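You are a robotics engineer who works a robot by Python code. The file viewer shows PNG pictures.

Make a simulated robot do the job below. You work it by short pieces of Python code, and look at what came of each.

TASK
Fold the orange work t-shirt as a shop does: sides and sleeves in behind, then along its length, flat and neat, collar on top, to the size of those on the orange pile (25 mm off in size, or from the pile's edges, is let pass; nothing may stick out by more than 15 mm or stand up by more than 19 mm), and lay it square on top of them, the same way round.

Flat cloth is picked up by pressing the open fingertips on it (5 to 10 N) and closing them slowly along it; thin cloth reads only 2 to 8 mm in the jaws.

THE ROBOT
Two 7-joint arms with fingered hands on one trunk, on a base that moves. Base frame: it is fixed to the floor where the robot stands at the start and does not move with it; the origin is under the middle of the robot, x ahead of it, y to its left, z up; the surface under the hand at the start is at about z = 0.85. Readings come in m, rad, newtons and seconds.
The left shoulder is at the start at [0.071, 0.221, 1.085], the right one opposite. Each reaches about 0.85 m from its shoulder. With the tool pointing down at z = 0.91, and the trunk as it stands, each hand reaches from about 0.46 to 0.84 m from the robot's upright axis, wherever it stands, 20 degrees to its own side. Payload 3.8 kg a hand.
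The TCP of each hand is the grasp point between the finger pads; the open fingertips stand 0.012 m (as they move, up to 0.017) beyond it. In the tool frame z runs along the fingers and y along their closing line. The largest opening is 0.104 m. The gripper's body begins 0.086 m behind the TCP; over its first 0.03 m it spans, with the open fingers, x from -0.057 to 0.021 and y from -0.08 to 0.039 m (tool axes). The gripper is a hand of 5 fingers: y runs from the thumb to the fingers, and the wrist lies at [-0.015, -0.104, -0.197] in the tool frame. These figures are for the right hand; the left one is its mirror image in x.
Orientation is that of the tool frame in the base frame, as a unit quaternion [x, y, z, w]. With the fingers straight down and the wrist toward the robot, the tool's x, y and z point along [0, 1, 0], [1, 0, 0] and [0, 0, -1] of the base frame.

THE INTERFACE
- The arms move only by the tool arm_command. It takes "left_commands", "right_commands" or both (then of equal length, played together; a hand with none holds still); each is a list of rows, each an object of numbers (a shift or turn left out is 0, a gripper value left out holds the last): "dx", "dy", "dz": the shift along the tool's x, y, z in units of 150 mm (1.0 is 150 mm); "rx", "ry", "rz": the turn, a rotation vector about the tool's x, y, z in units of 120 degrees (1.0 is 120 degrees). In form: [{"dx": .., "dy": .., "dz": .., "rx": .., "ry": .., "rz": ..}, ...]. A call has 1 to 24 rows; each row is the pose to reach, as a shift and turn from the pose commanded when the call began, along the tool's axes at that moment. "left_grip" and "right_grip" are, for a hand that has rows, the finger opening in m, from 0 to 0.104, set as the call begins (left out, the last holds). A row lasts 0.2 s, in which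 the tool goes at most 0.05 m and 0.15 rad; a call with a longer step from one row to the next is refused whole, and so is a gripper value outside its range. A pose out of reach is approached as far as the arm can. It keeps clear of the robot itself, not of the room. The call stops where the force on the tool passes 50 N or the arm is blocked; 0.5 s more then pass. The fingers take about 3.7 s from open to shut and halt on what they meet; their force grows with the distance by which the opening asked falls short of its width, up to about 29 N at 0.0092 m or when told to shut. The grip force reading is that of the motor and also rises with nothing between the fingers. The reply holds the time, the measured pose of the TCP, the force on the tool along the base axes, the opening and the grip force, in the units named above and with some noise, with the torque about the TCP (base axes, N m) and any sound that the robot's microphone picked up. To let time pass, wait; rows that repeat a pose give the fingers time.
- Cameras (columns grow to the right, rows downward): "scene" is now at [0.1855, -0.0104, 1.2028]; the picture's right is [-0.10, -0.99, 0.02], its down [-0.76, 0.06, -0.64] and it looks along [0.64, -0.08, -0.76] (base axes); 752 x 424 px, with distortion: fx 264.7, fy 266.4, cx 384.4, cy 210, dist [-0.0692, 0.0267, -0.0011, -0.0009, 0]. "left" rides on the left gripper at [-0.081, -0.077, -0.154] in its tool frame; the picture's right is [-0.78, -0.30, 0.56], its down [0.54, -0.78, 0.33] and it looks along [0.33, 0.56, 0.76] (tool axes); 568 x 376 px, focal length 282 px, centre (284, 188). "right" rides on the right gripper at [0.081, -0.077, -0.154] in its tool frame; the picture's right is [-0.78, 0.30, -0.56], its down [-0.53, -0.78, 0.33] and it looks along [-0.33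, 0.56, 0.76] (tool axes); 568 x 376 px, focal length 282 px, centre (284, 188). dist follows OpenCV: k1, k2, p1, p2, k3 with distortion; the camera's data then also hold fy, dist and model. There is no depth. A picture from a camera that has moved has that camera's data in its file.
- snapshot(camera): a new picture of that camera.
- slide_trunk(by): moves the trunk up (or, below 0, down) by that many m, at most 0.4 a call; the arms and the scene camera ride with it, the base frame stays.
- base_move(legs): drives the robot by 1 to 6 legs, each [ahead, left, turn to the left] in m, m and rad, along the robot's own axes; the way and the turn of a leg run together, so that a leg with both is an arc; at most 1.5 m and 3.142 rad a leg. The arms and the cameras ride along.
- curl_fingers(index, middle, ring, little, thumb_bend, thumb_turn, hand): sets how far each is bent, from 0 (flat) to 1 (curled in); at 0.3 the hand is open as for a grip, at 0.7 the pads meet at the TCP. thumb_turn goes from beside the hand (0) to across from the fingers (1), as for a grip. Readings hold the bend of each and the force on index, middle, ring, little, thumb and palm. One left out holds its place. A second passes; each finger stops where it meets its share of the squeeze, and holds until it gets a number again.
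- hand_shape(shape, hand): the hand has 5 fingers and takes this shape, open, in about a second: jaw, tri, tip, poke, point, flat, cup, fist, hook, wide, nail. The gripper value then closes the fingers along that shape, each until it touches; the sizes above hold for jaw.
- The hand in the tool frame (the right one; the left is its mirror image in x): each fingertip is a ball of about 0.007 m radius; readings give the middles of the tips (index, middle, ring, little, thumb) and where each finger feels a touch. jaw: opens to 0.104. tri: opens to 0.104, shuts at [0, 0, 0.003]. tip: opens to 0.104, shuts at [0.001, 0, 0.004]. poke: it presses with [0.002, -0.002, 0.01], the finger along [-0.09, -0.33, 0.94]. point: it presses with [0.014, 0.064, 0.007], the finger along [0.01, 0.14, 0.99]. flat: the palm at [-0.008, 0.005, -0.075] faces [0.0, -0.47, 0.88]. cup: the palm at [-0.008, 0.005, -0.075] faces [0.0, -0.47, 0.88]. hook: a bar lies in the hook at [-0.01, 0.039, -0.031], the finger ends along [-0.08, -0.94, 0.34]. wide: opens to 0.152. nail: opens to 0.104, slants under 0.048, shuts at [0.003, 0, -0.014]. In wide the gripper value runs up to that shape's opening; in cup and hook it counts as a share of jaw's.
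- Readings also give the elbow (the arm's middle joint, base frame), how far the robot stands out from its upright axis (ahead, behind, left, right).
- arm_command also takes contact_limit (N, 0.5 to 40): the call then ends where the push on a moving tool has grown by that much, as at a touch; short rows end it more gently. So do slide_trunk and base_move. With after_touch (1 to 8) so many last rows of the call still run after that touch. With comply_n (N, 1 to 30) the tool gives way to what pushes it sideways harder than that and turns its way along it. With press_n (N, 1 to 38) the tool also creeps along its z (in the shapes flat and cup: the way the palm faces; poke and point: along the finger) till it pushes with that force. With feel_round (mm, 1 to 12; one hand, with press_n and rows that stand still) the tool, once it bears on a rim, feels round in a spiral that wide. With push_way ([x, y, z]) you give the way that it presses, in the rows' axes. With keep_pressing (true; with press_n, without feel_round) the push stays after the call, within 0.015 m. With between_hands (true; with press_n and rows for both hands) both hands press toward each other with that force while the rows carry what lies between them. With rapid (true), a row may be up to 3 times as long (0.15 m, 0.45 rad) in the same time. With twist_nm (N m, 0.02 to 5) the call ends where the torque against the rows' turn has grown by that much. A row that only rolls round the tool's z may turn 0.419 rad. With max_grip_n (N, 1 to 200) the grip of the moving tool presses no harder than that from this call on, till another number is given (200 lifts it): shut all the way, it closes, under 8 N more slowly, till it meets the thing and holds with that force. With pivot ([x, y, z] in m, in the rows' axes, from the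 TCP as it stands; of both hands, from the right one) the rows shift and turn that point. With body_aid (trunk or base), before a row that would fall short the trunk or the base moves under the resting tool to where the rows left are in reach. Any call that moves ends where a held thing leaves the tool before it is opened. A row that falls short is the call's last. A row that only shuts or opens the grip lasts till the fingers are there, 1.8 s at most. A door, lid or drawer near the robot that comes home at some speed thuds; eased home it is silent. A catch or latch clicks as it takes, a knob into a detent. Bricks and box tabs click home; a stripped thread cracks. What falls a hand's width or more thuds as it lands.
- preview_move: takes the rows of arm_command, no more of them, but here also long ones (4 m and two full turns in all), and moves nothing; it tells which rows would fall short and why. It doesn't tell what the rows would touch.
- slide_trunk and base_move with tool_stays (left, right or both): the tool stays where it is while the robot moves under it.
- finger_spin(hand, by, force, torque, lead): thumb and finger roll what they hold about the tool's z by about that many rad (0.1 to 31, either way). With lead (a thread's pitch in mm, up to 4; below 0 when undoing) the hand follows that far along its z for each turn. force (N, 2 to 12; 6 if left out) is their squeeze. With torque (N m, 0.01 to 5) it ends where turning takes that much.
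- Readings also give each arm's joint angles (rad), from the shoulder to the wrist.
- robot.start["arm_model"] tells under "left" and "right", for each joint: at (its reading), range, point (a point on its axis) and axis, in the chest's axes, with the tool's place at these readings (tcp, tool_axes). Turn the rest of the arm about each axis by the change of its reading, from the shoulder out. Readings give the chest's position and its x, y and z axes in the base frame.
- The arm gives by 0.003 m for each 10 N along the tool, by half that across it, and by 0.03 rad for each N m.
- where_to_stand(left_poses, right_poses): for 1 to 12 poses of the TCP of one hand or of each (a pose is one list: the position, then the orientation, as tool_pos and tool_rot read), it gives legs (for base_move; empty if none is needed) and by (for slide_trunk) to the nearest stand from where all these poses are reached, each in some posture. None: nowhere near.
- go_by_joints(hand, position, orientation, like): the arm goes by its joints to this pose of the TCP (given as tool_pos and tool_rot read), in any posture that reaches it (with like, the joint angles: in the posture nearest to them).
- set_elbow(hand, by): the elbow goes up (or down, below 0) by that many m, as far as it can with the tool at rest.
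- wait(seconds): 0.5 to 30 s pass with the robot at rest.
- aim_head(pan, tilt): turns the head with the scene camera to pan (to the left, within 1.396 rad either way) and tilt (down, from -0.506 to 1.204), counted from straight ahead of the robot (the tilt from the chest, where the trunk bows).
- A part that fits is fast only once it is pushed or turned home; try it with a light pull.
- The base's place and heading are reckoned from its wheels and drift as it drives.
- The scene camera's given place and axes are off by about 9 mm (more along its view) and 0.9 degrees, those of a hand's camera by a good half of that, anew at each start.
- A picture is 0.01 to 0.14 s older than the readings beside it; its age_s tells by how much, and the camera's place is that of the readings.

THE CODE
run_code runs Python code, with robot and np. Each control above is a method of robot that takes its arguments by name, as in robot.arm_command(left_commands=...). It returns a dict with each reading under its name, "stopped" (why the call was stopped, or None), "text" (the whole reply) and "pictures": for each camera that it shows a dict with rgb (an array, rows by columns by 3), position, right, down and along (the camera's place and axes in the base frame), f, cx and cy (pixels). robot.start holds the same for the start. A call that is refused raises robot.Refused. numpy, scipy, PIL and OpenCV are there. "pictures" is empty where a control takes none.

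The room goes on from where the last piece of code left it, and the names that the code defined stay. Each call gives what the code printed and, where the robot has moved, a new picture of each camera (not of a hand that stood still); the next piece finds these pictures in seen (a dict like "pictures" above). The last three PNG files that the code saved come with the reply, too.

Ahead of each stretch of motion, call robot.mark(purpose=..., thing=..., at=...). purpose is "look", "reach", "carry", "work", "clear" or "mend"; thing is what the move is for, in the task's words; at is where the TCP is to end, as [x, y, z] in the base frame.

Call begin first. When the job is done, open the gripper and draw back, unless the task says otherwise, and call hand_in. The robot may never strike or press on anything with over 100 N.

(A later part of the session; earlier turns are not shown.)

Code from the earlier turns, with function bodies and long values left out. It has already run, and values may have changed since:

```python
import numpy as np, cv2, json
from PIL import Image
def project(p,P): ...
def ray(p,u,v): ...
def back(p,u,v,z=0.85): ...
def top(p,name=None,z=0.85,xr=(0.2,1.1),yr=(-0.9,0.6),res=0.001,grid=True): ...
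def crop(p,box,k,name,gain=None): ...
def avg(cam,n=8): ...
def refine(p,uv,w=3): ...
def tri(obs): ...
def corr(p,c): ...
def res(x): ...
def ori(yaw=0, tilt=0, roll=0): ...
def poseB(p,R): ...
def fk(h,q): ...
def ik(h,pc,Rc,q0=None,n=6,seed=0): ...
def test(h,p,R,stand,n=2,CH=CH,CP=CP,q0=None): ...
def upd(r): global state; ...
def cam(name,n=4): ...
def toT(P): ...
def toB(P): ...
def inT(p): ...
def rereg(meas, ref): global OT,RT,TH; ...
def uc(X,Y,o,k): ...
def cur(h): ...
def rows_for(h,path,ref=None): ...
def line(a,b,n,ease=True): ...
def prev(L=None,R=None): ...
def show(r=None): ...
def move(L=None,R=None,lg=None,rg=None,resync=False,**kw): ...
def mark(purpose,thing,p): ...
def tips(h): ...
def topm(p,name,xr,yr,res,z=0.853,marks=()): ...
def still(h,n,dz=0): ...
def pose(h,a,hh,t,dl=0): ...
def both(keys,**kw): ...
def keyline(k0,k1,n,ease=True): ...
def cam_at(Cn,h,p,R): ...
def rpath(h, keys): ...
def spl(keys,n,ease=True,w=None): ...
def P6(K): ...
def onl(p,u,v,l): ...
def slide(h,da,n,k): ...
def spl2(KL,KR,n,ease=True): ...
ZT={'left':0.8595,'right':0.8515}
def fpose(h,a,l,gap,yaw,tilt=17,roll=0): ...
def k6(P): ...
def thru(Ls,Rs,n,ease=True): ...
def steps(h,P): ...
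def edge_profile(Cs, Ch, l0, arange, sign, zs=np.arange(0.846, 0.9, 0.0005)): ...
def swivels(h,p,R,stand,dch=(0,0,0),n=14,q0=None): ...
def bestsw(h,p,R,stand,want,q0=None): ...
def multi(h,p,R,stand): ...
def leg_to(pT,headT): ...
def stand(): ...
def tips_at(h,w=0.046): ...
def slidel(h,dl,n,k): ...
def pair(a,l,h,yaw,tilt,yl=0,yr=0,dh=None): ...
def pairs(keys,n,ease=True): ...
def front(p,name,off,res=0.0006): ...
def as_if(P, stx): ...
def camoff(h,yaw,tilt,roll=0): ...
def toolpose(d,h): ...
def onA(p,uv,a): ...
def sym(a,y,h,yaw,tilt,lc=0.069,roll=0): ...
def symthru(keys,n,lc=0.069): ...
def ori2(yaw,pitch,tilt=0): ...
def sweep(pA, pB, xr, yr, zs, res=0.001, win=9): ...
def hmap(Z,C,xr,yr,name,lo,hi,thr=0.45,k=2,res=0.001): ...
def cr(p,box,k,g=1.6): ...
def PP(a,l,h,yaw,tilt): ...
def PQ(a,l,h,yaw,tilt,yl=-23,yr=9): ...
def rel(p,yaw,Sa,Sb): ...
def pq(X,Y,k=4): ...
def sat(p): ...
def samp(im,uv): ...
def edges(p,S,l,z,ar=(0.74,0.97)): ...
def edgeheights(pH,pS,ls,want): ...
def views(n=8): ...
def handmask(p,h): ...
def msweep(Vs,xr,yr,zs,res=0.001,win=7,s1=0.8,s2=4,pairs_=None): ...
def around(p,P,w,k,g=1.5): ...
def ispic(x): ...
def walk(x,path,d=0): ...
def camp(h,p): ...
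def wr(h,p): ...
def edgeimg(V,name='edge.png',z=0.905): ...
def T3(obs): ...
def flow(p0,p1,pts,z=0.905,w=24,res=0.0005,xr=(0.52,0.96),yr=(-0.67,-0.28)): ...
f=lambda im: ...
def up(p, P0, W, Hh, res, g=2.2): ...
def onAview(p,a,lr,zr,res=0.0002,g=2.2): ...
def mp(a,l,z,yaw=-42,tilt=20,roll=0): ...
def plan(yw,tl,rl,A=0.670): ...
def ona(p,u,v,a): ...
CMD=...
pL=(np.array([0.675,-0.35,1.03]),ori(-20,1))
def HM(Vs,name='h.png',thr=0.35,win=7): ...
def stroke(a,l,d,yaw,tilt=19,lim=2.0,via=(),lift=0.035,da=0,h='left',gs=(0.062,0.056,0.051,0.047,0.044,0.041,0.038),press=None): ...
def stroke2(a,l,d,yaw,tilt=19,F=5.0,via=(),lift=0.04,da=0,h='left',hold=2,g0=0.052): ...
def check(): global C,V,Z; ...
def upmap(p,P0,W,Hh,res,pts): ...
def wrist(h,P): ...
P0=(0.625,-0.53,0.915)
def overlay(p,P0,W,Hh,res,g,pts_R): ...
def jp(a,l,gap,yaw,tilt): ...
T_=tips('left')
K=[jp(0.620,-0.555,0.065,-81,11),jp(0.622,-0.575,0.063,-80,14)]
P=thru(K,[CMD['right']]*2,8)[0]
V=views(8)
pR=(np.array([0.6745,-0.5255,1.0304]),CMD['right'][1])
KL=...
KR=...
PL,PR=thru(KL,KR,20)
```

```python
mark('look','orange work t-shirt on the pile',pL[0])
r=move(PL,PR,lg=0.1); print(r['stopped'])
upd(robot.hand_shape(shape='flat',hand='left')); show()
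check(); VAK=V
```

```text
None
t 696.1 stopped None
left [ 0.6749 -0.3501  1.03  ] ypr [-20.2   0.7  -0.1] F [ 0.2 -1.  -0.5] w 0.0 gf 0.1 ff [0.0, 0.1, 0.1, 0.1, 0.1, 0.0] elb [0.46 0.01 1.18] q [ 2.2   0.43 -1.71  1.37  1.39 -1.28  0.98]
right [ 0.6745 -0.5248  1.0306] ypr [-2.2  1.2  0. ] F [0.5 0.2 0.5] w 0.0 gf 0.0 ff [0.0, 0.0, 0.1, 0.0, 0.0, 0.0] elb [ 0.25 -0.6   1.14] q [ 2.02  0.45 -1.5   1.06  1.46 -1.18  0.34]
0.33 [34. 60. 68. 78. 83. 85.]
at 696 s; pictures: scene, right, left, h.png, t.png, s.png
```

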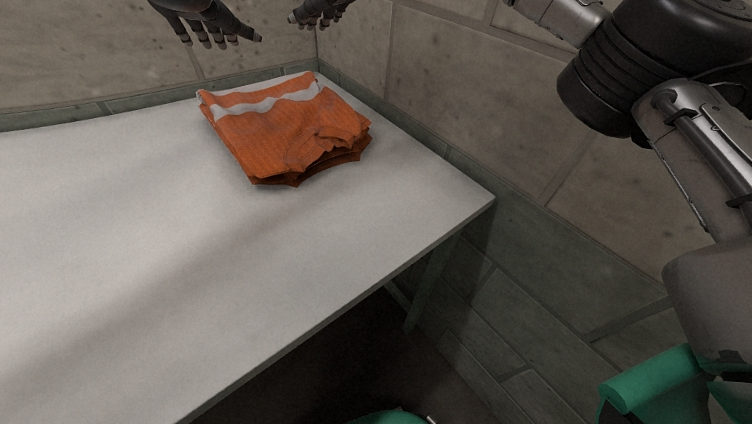

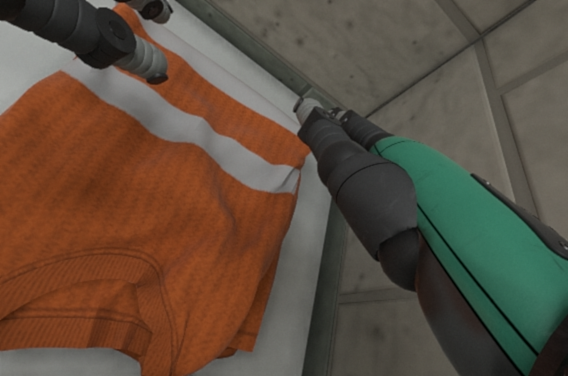

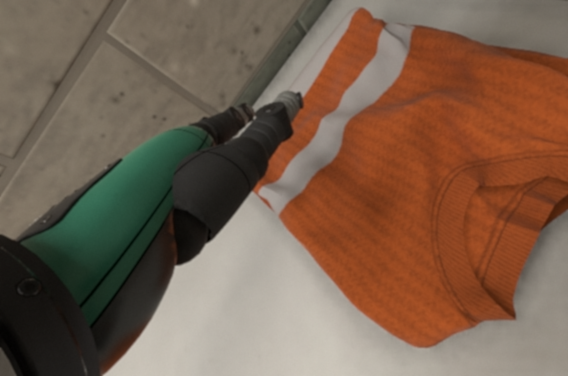

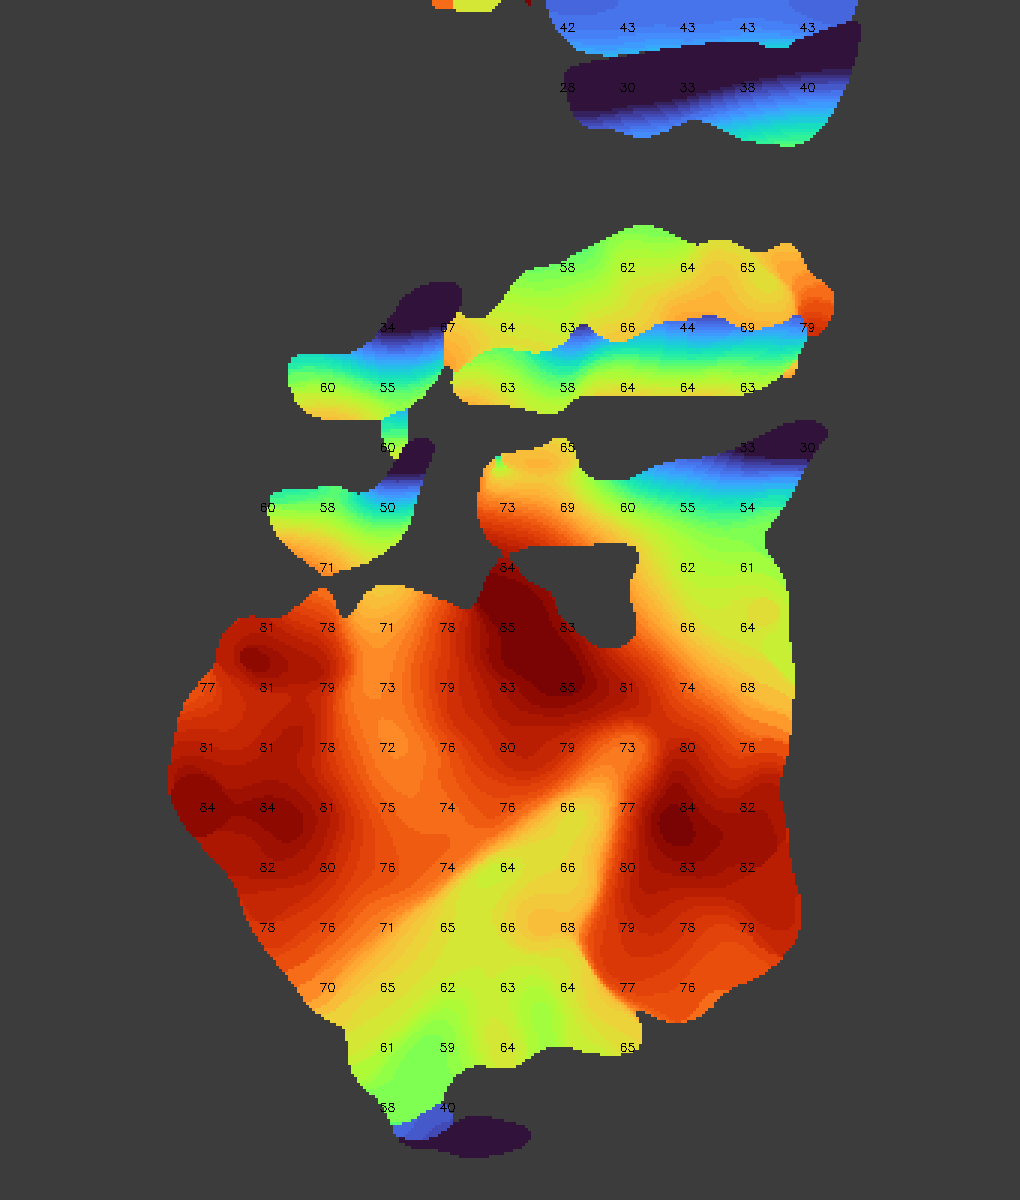

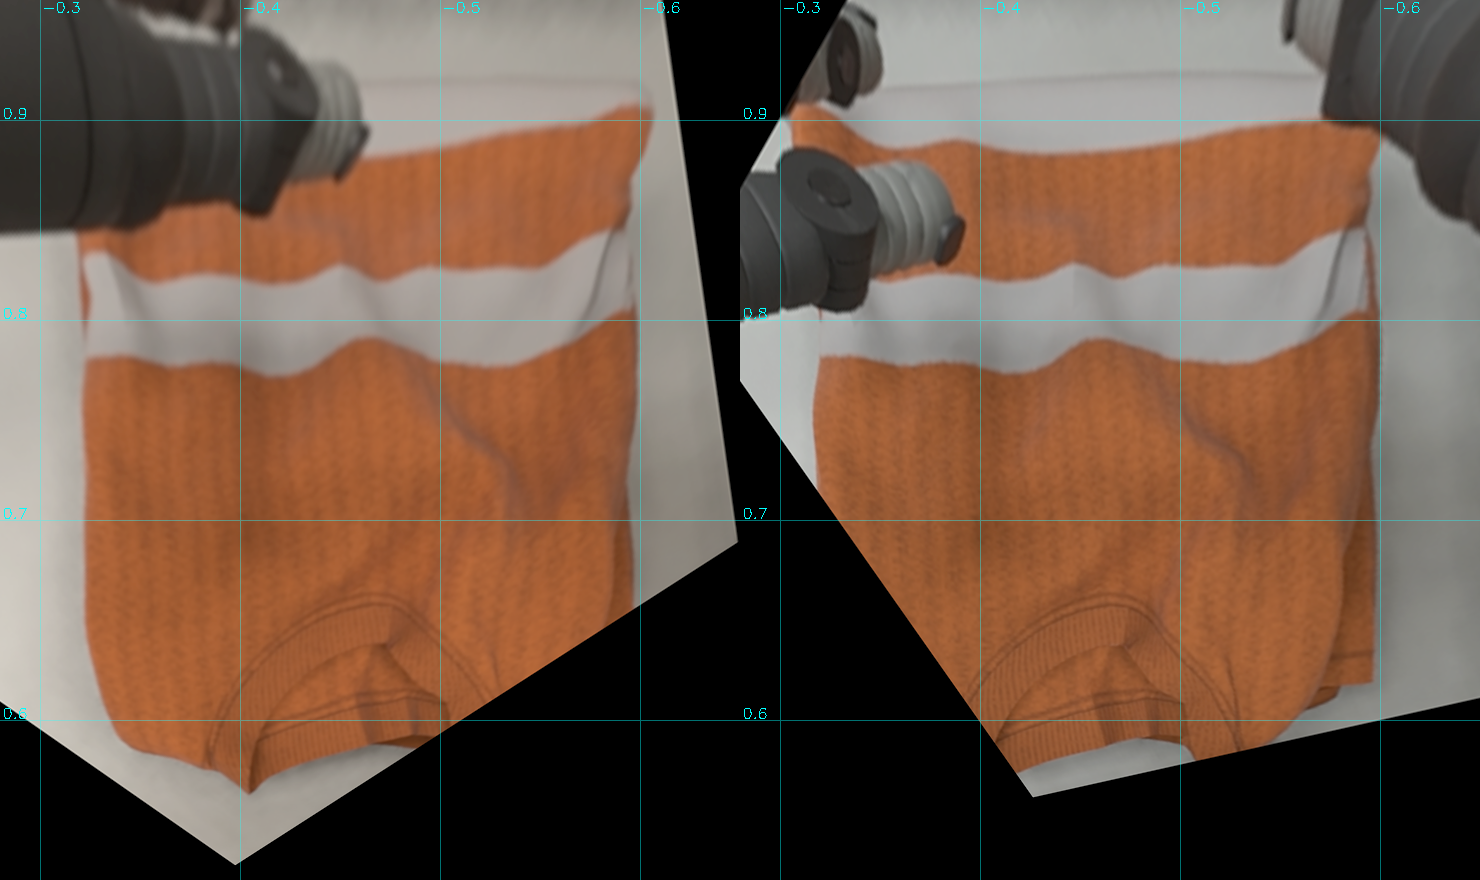

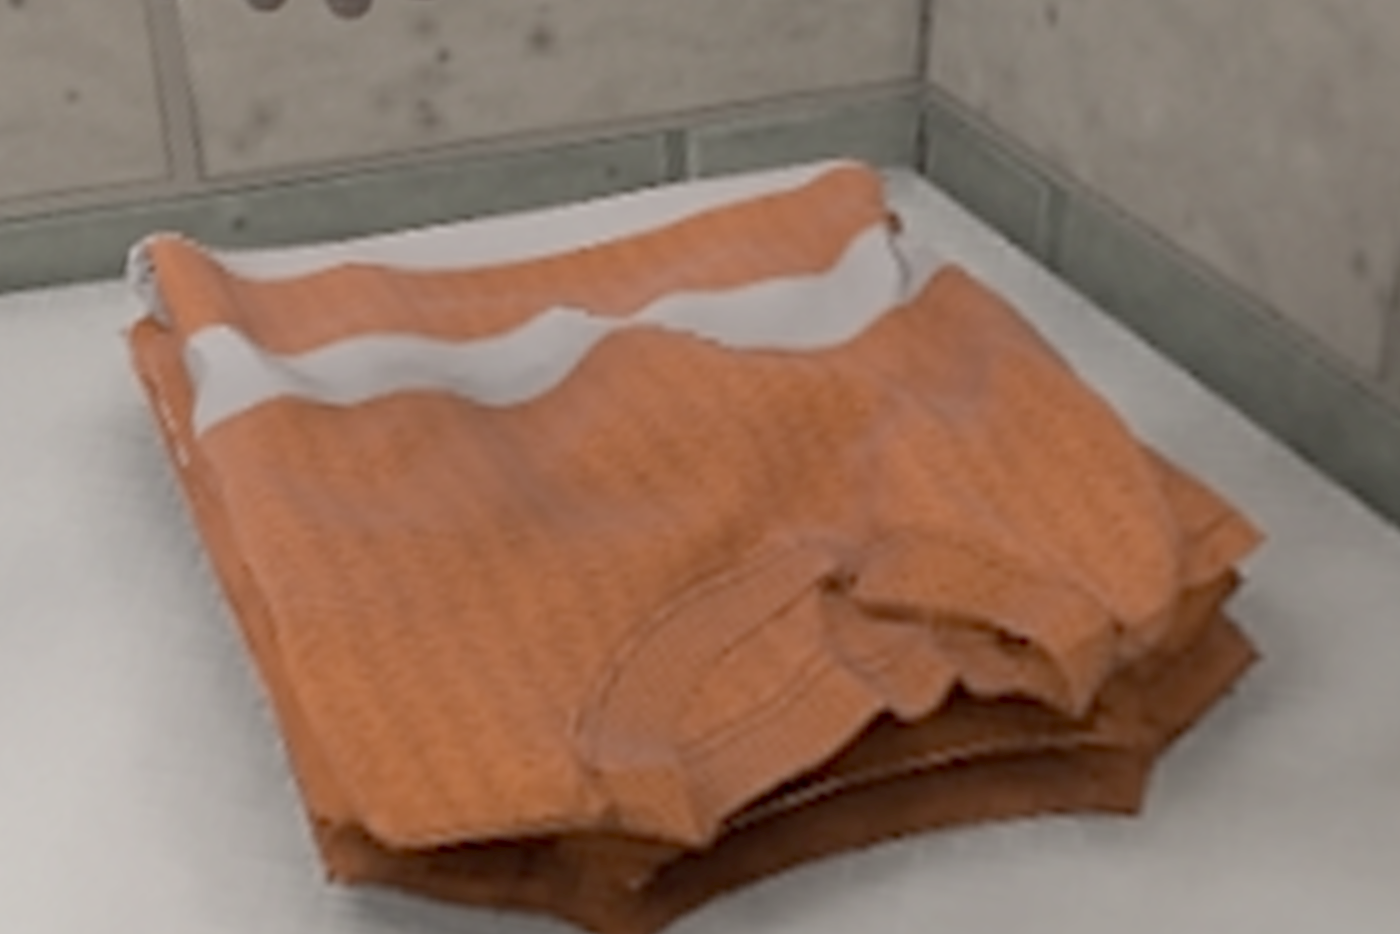

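```python
a0,l0=0.599,-0.540
K=[(np.array([0.585,-0.37,0.975]),ori(-24,7)),fpose('left',0.61,-0.50,0.11,-30,13),fpose('left',a0,l0+0.003,0.085,-30,16),fpose('left',a0,l0,0.068,-30,16)]
P=thru(K,[CMD['right']]*4,15)[0]
print(prev(P,None)[:60])
print([ (np.linalg.norm(camp('left',a_)-camp('right',CMD['right'])).round(3)) for a_ in P])
mark('reach','orange work t-shirt: right shoulder',fpose('left',a0,l0,0.045,-30,16)[0])
r=move(P,None); print(r['stopped'])
r=move([fpose('left',a0,l0,g,-30,16) for g in (0.061,0.055,0.050,0.046,0.043,0.040,0.037)],contact_limit=1.5,resync=True); show()
print((tips('left')[:,2]-ZT['left']-0.007).round(3),tips('left').round(3))
V=views(8)
Image.fromarray((255*(top(V['R'],None,0.905,(0.56,0.80),(-0.64,-0.38),0.0003)/255.)**(1/1.3)).astype('u1')).save('t.png')
Image.fromarray(up(V['L'],(0.60,-0.53,0.90),0.20,0.14,0.0002,1.6)).save('l.png')
```

```text
every row is in reach
left fingertips at the last pose, as n
[np.float64(0.058), np.float64(0.072), np.float64(0.09), np.float64(0.111), np.float64(0.133), np.float64(0.154), np.float64(0.175), np.float64(0.195), np.float64(0.214), np.float64(0.231), np.float64(0.247), np.float64(0.264), np.float64(0.278), np.float64(0.286), np.float64(0.294)]
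None
t 701.6 stopped None
left [ 0.5103 -0.502   0.8563] ypr [-29.9  16.1  -0.1] F [-0.1 -1.1  0.4] w 0.0 gf 0.1 ff [0.0, 0.1, 0.0, 0.0, 0.1, 0.1] elb [ 0.45 -0.11  1.13] q [ 2.    0.04 -1.93  1.65  0.76 -1.2   1.75]
right [ 0.6743 -0.5249  1.0306] ypr [-2.2  1.2  0. ] F [0.3 0.1 0.3] w 0.0 gf 0.1 ff [0.1, 0.0, 0.1, 0.1, 0.1, 0.0] elb [ 0.25 -0.6   1.14] q [ 2.02  0.45 -1.5   1.06  1.46 -1.18  0.34]
[0.04  0.038 0.04  0.046 0.05 ] [[ 0.579 -0.555  0.906]
 [ 0.6   -0.542  0.905]
 [ 0.603 -0.517  0.906]
 [ 0.591 -0.486  0.912]
 [ 0.526 -0.557  0.916]]
at 702 s; pictures: scene, left, t.png, l.png
```

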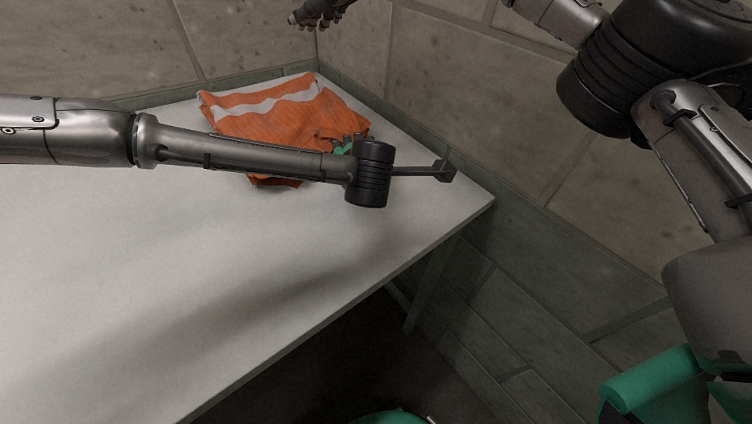

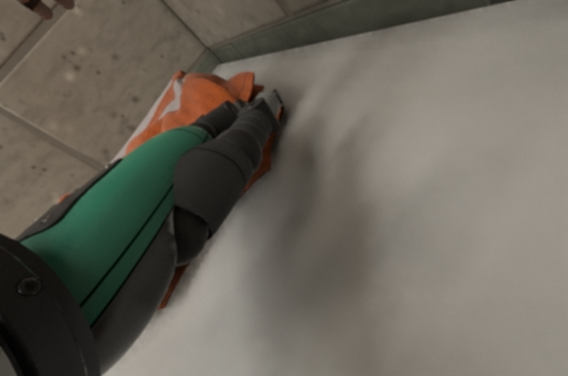

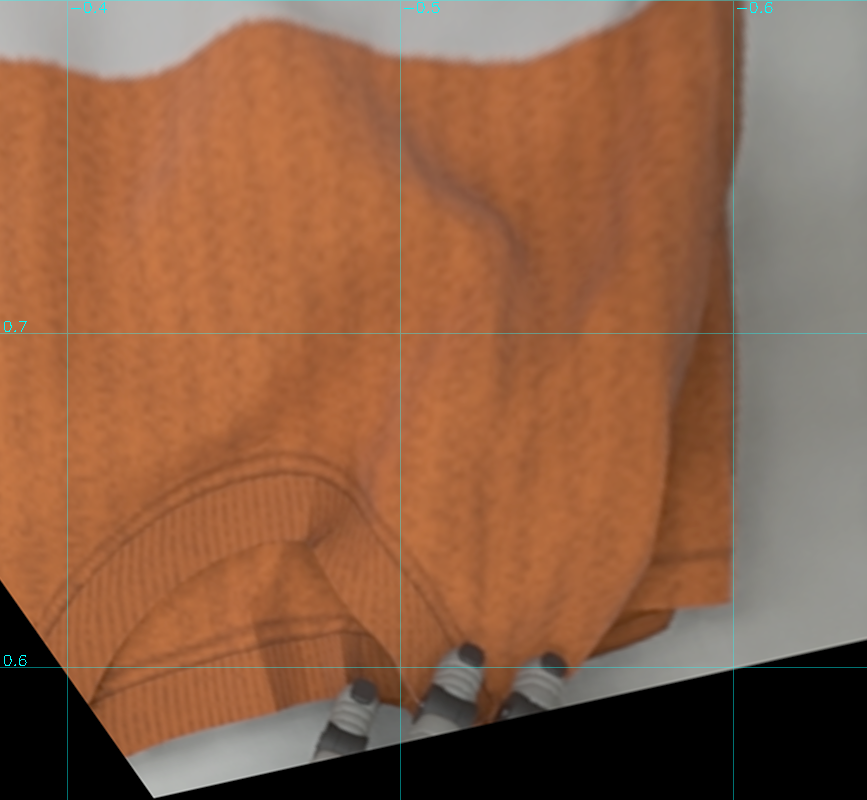

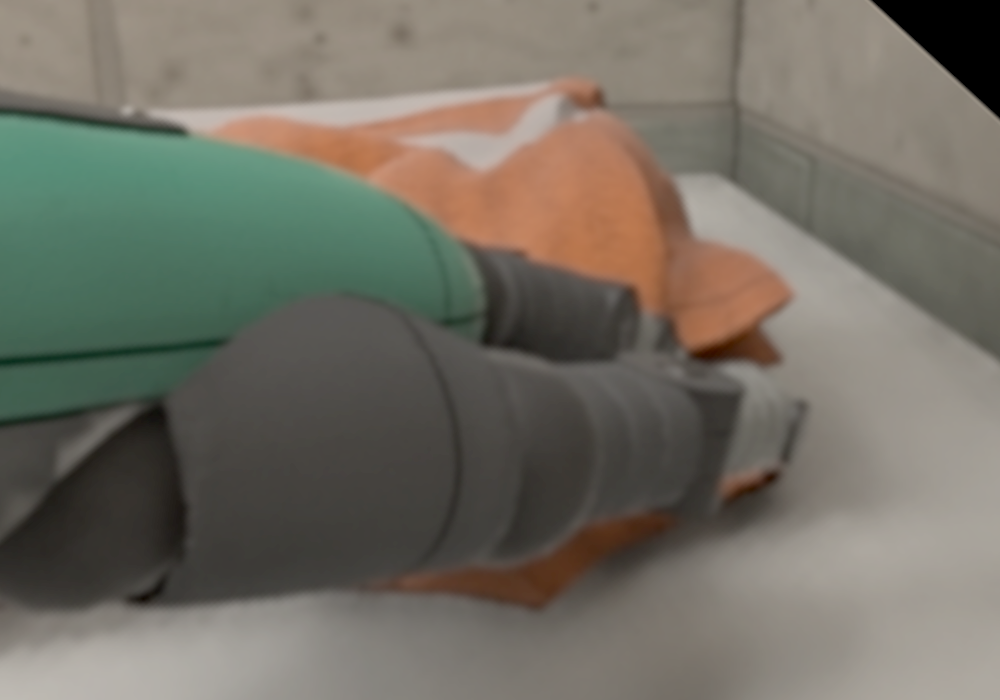

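```python
p0,R_=CMD['left']
mark('work','orange work t-shirt: draw right shoulder out',p0+[0.004,-0.022,0])
r=move([(p0+np.array([0.004,-0.022,0])*(i+1)/6,R_) for i in range(6)],None); show()
V=views(8)
Image.fromarray((255*(top(V['R'],None,0.905,(0.56,0.80),(-0.64,-0.38),0.0003)/255.)**(1/1.3)).astype('u1')).save('t.png')
Image.fromarray(up(V['L'],(0.60,-0.53,0.90),0.20,0.14,0.0002,1.6)).save('l.png')
```

```text
t 703.3 stopped None
left [ 0.5145 -0.5235  0.8554] ypr [-29.8  16.1  -0.1] F [ 0.1 -0.6  0.1] w 0.0 gf 0.2 ff [0.1, 0.0, 0.1, 0.1, 0.1, 0.1] elb [ 0.44 -0.13  1.12] q [ 1.97 -0.02 -1.92  1.54  0.77 -1.18  1.71]
right [ 0.6744 -0.5248  1.0307] ypr [-2.2  1.2  0. ] F [0.2 0.2 0.3] w 0.0 gf 0.0 ff [0.0, 0.0, 0.1, 0.0, 0.0, 0.0] elb [ 0.25 -0.6   1.14] q [ 2.02  0.45 -1.5   1.06  1.46 -1.18  0.34]
at 703 s; pictures: scene, left, t.png, l.png
```

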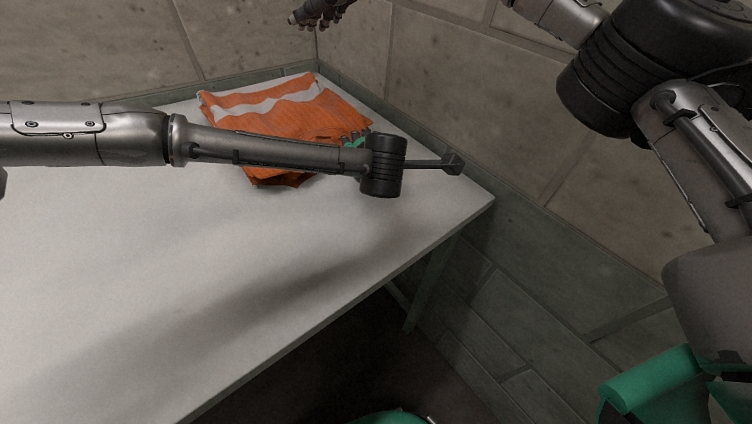

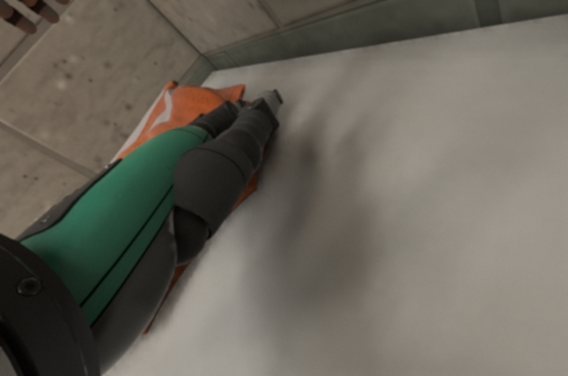

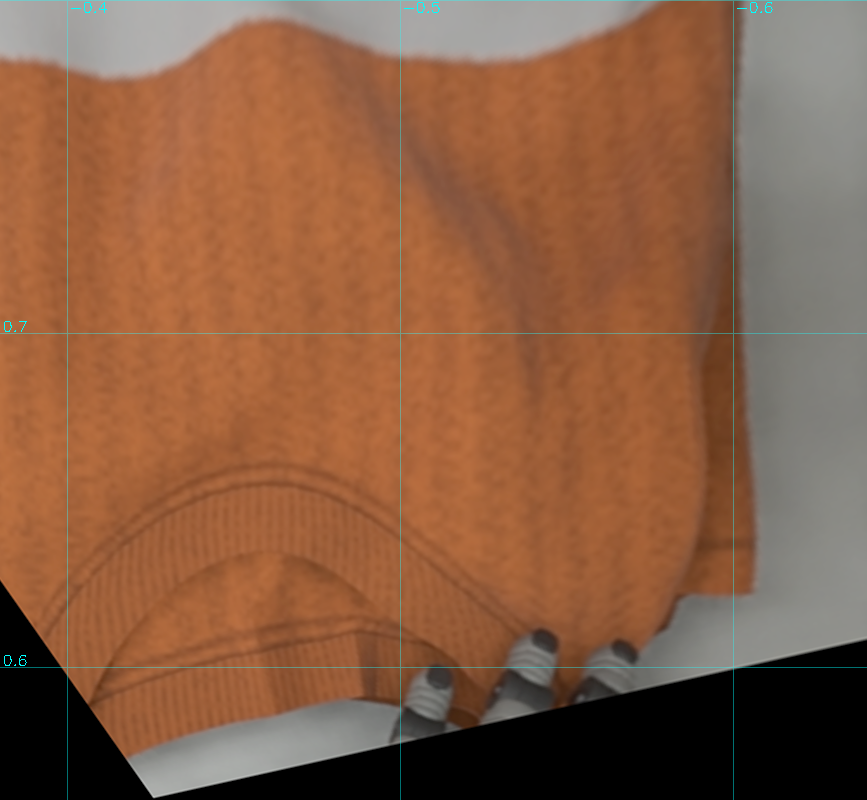

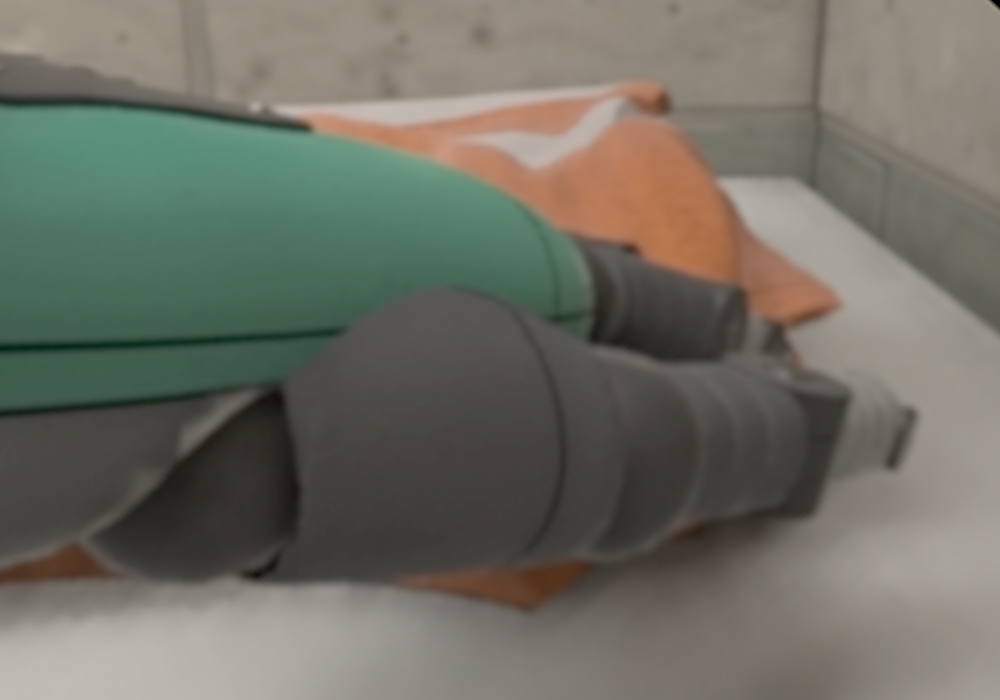

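```python
p0,R_=CMD['left']
mark('work','orange work t-shirt: press right shoulder flat',fpose('left',0.705,-0.568,0.05,-30,22)[0])
via=[(p0+[0,0,0.012],R_),(p0+[0.005,0,0.04],ori(-30,17)),fpose('left',0.66,-0.566,0.10,-30,20)]
ok=stroke2(0.705,-0.568,0,-30,tilt=22,F=18,via=via,hold=10,lift=0.055,g0=0.054); show()
V=views(8)
Image.fromarray((255*(top(V['R'],None,0.905,(0.56,0.96),(-0.64,-0.28),0.0004)/255.)**(1/1.3)).astype('u1')).save('t.png')
Image.fromarray(up(V['L'],(0.66,-0.55,0.905),0.22,0.16,0.0002,1.6)).save('l.png')
```

```text
pressed [0.04  0.041 0.041 0.042 0.044] [ 0.703 -0.567  0.908] None 
t 710.9 stopped None
left [ 0.6197 -0.5316  0.8858] ypr [-30.   19.5  -0.6] F [-0.  -1.1 -1. ] w 0.0 gf 0.1 ff [0.0, 0.0, 0.0, 0.0, 0.1, 0.0] elb [ 0.45 -0.12  1.12] q [ 1.96  0.01 -1.92  1.27  0.8  -0.96  1.51]
right [ 0.6731 -0.5247  1.0316] ypr [-2.2  1.2  0. ] F [0.2 0.1 0.4] w 0.0 gf 0.1 ff [0.0, 0.0, 0.1, 0.0, 0.0, 0.0] elb [ 0.25 -0.6   1.14] q [ 2.02  0.45 -1.5   1.07  1.46 -1.18  0.34]
at 711 s; pictures: scene, left, t.png, l.png
```

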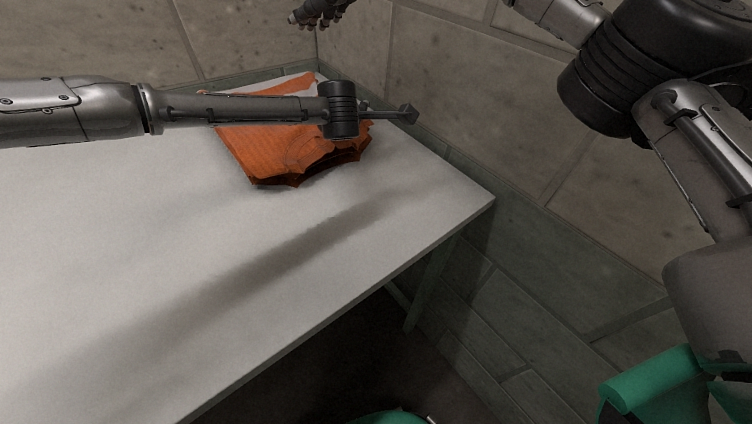

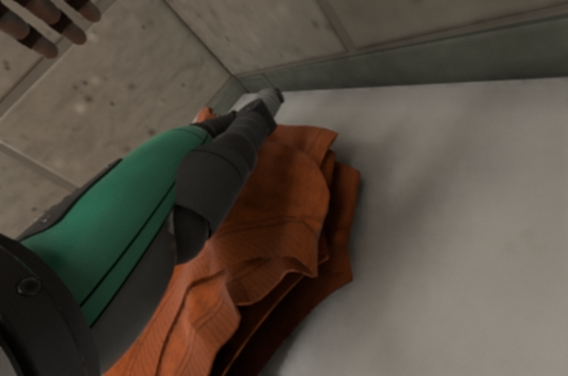

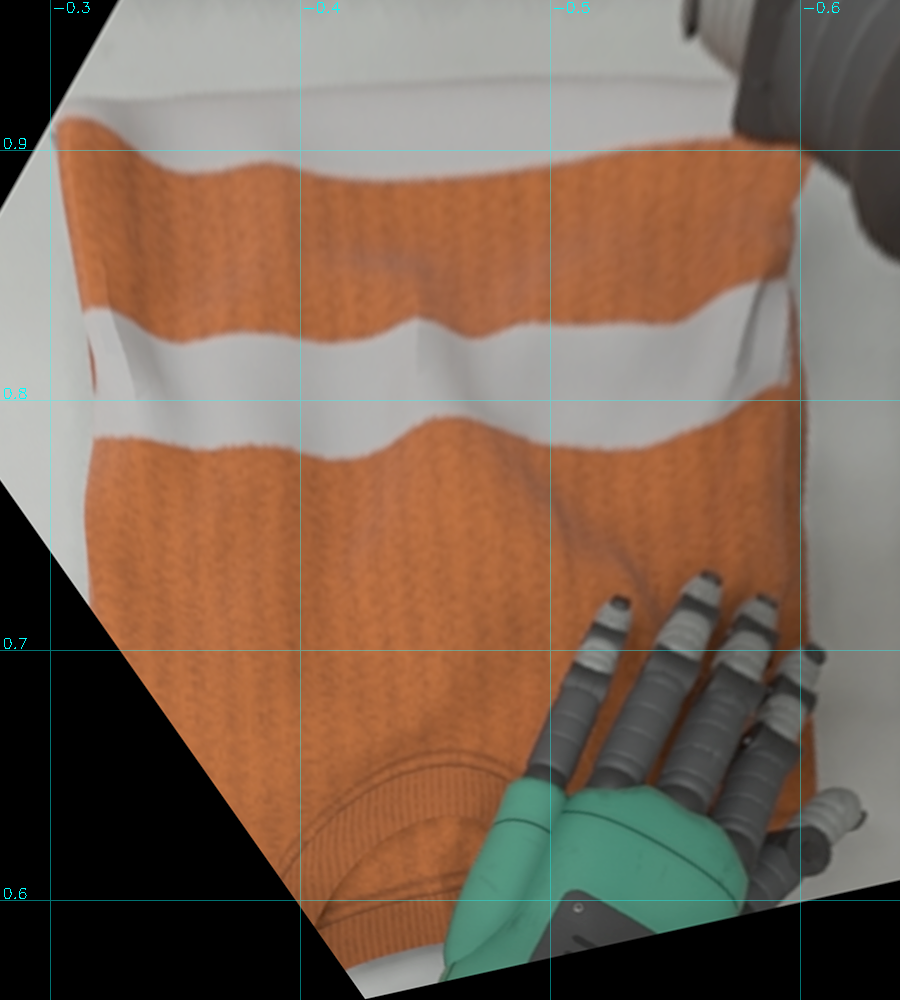

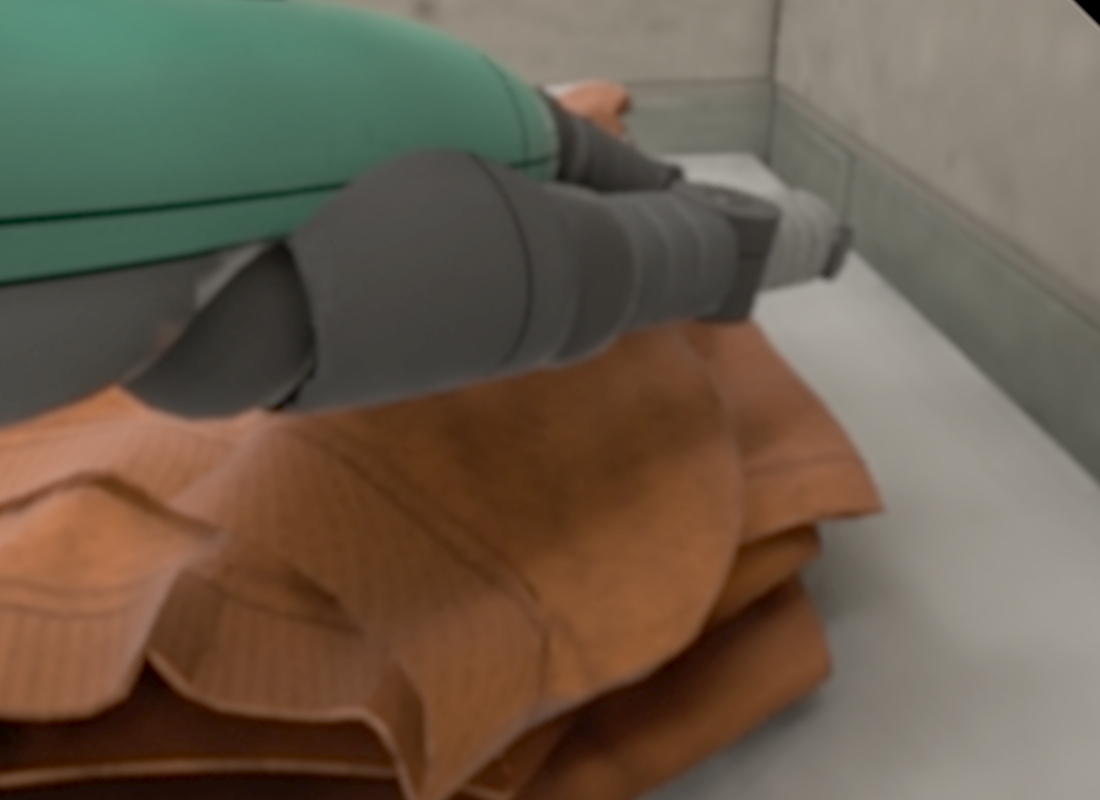

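```python
for (a,l,yaw,what) in ((0.79,-0.50,-32,'middle'),(0.735,-0.385,-22,'left shoulder')):
    mark('work','orange work t-shirt: press '+what+' flat',fpose('left',a,l,0.05,yaw,22)[0])
    ok=stroke2(a,l,0,yaw,tilt=22,F=18,hold=10,lift=0.055,g0=0.054); show()
    if not ok: break
V=views(8)
Image.fromarray((255*(top(V['R'],None,0.905,(0.56,0.96),(-0.64,-0.28),0.0004)/255.)**(1/1.3)).astype('u1')).save('t.png')
```

```text
pressed [0.042 0.043 0.042 0.044 0.045] [ 0.789 -0.498  0.909] None 
t 718.5 stopped None
left [ 0.7062 -0.4603  0.8865] ypr [-31.8  19.2  -0.4] F [ 0.2 -0.8 -0.6] w 0.0 gf 0.1 ff [0.0, 0.1, 0.0, 0.1, 0.0, 0.0] elb [ 0.47 -0.06  1.11] q [ 1.95  0.23 -1.92  1.26  0.84 -0.77  1.32]
right [ 0.6739 -0.5254  1.0314] ypr [-2.2  1.2  0. ] F [-0.1  0.3  0.2] w 0.0 gf 0.1 ff [0.1, 0.1, 0.0, 0.0, 0.0, 0.1] elb [ 0.25 -0.6   1.14] q [ 2.03  0.45 -1.5   1.07  1.46 -1.18  0.34]
pressed [0.041 0.042 0.042 0.041 0.044] [ 0.732 -0.385  0.909] None 
t 726.1 stopped None
left [ 0.6464 -0.3616  0.8855] ypr [-22.2  19.   -0.1] F [-0.1 -1.  -0.6] w 0.096 gf 0.1 ff [0.0, 0.0, 0.0, 0.0, 0.0, 0.0] elb [0.47 0.03 1.13] q [ 2.03  0.52 -1.95  1.81  0.67 -1.1   1.62]
right [ 0.6739 -0.5252  1.0314] ypr [-2.2  1.2  0. ] F [0.5 0.7 0.5] w 0.0 gf 0.1 ff [0.0, 0.1, 0.1, 0.0, 0.0, 0.0] elb [ 0.25 -0.6   1.14] q [ 2.02  0.45 -1.5   1.07  1.46 -1.18  0.34]
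at 726 s; pictures: scene, left, t.png
```

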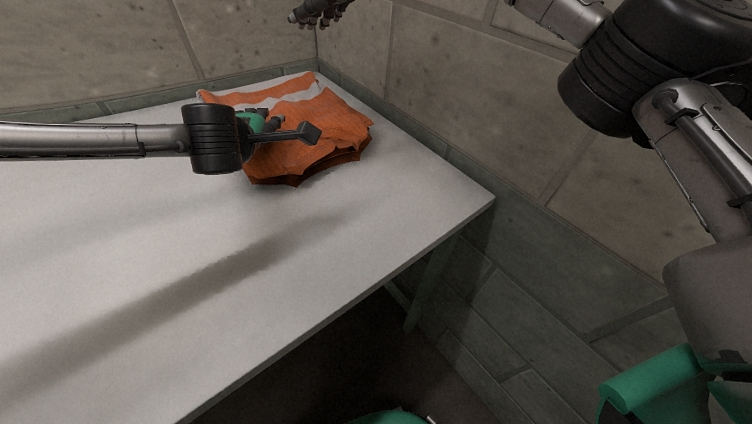

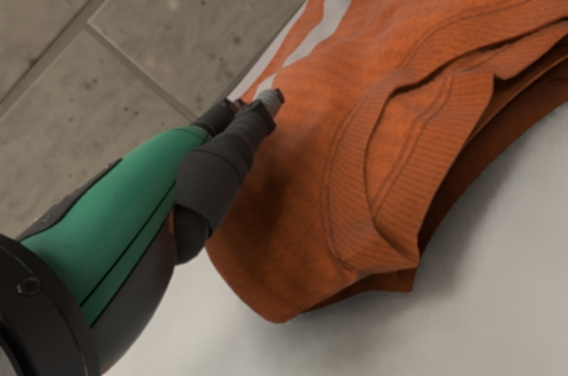

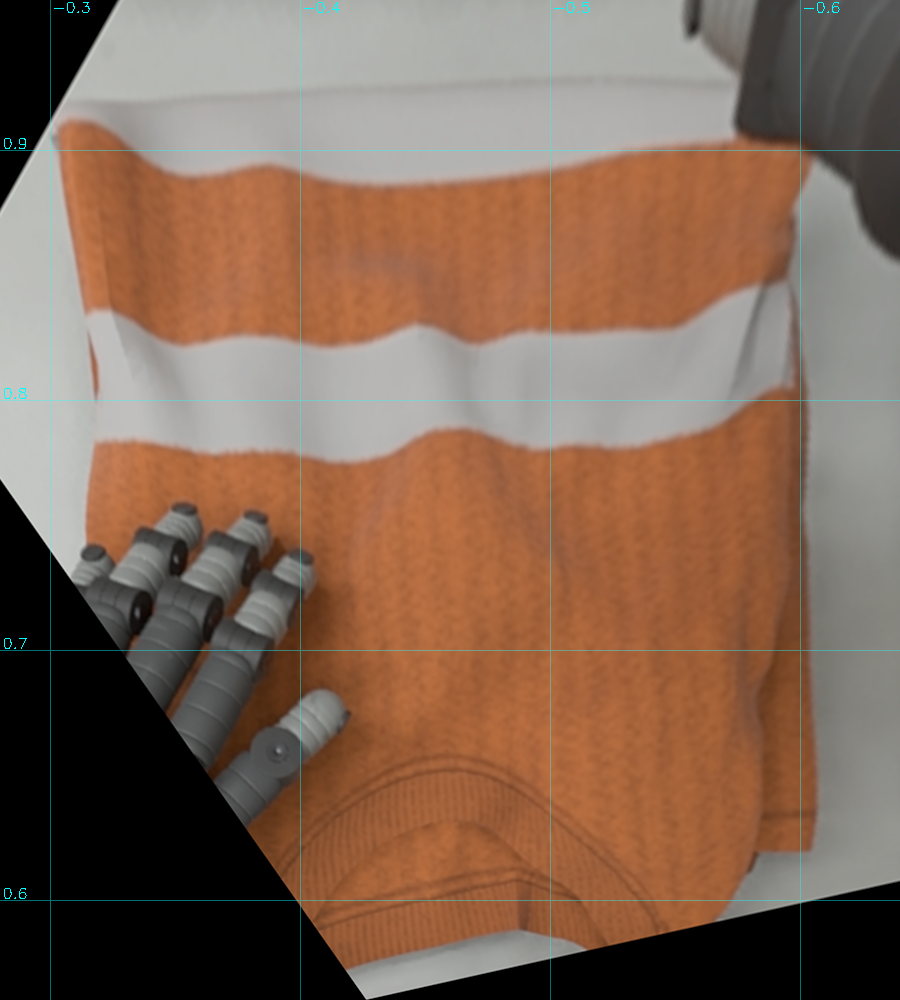

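```python
K=[(np.array([0.655,-0.35,0.96]),ori(-21,10)),pL]
P=thru(K,[CMD['right']]*2,8)[0]
mark('look','orange work t-shirt on the pile',pL[0])
r=move(P,None); show()
check(); VAL=V
```

```text
t 728.2 stopped None
left [ 0.6751 -0.3506  1.0301] ypr [-20.    0.6  -0. ] F [-0.6 -1.2 -0.2] w 0.0 gf 0.0 ff [0.1, 0.0, 0.0, 0.1, 0.1, 0.0] elb [0.46 0.   1.19] q [ 2.2   0.42 -1.73  1.36  1.4  -1.27  0.99]
right [ 0.6735 -0.5251  1.0314] ypr [-2.2  1.2  0. ] F [0.2 0.1 0.2] w 0.0 gf 0.0 ff [0.1, 0.1, 0.0, 0.0, 0.0, 0.1] elb [ 0.25 -0.6   1.15] q [ 2.02  0.45 -1.51  1.06  1.46 -1.18  0.34]
0.41 [32. 58. 65. 73. 80. 81.]
at 728 s; pictures: scene, left, h.png, t.png, s.png
```

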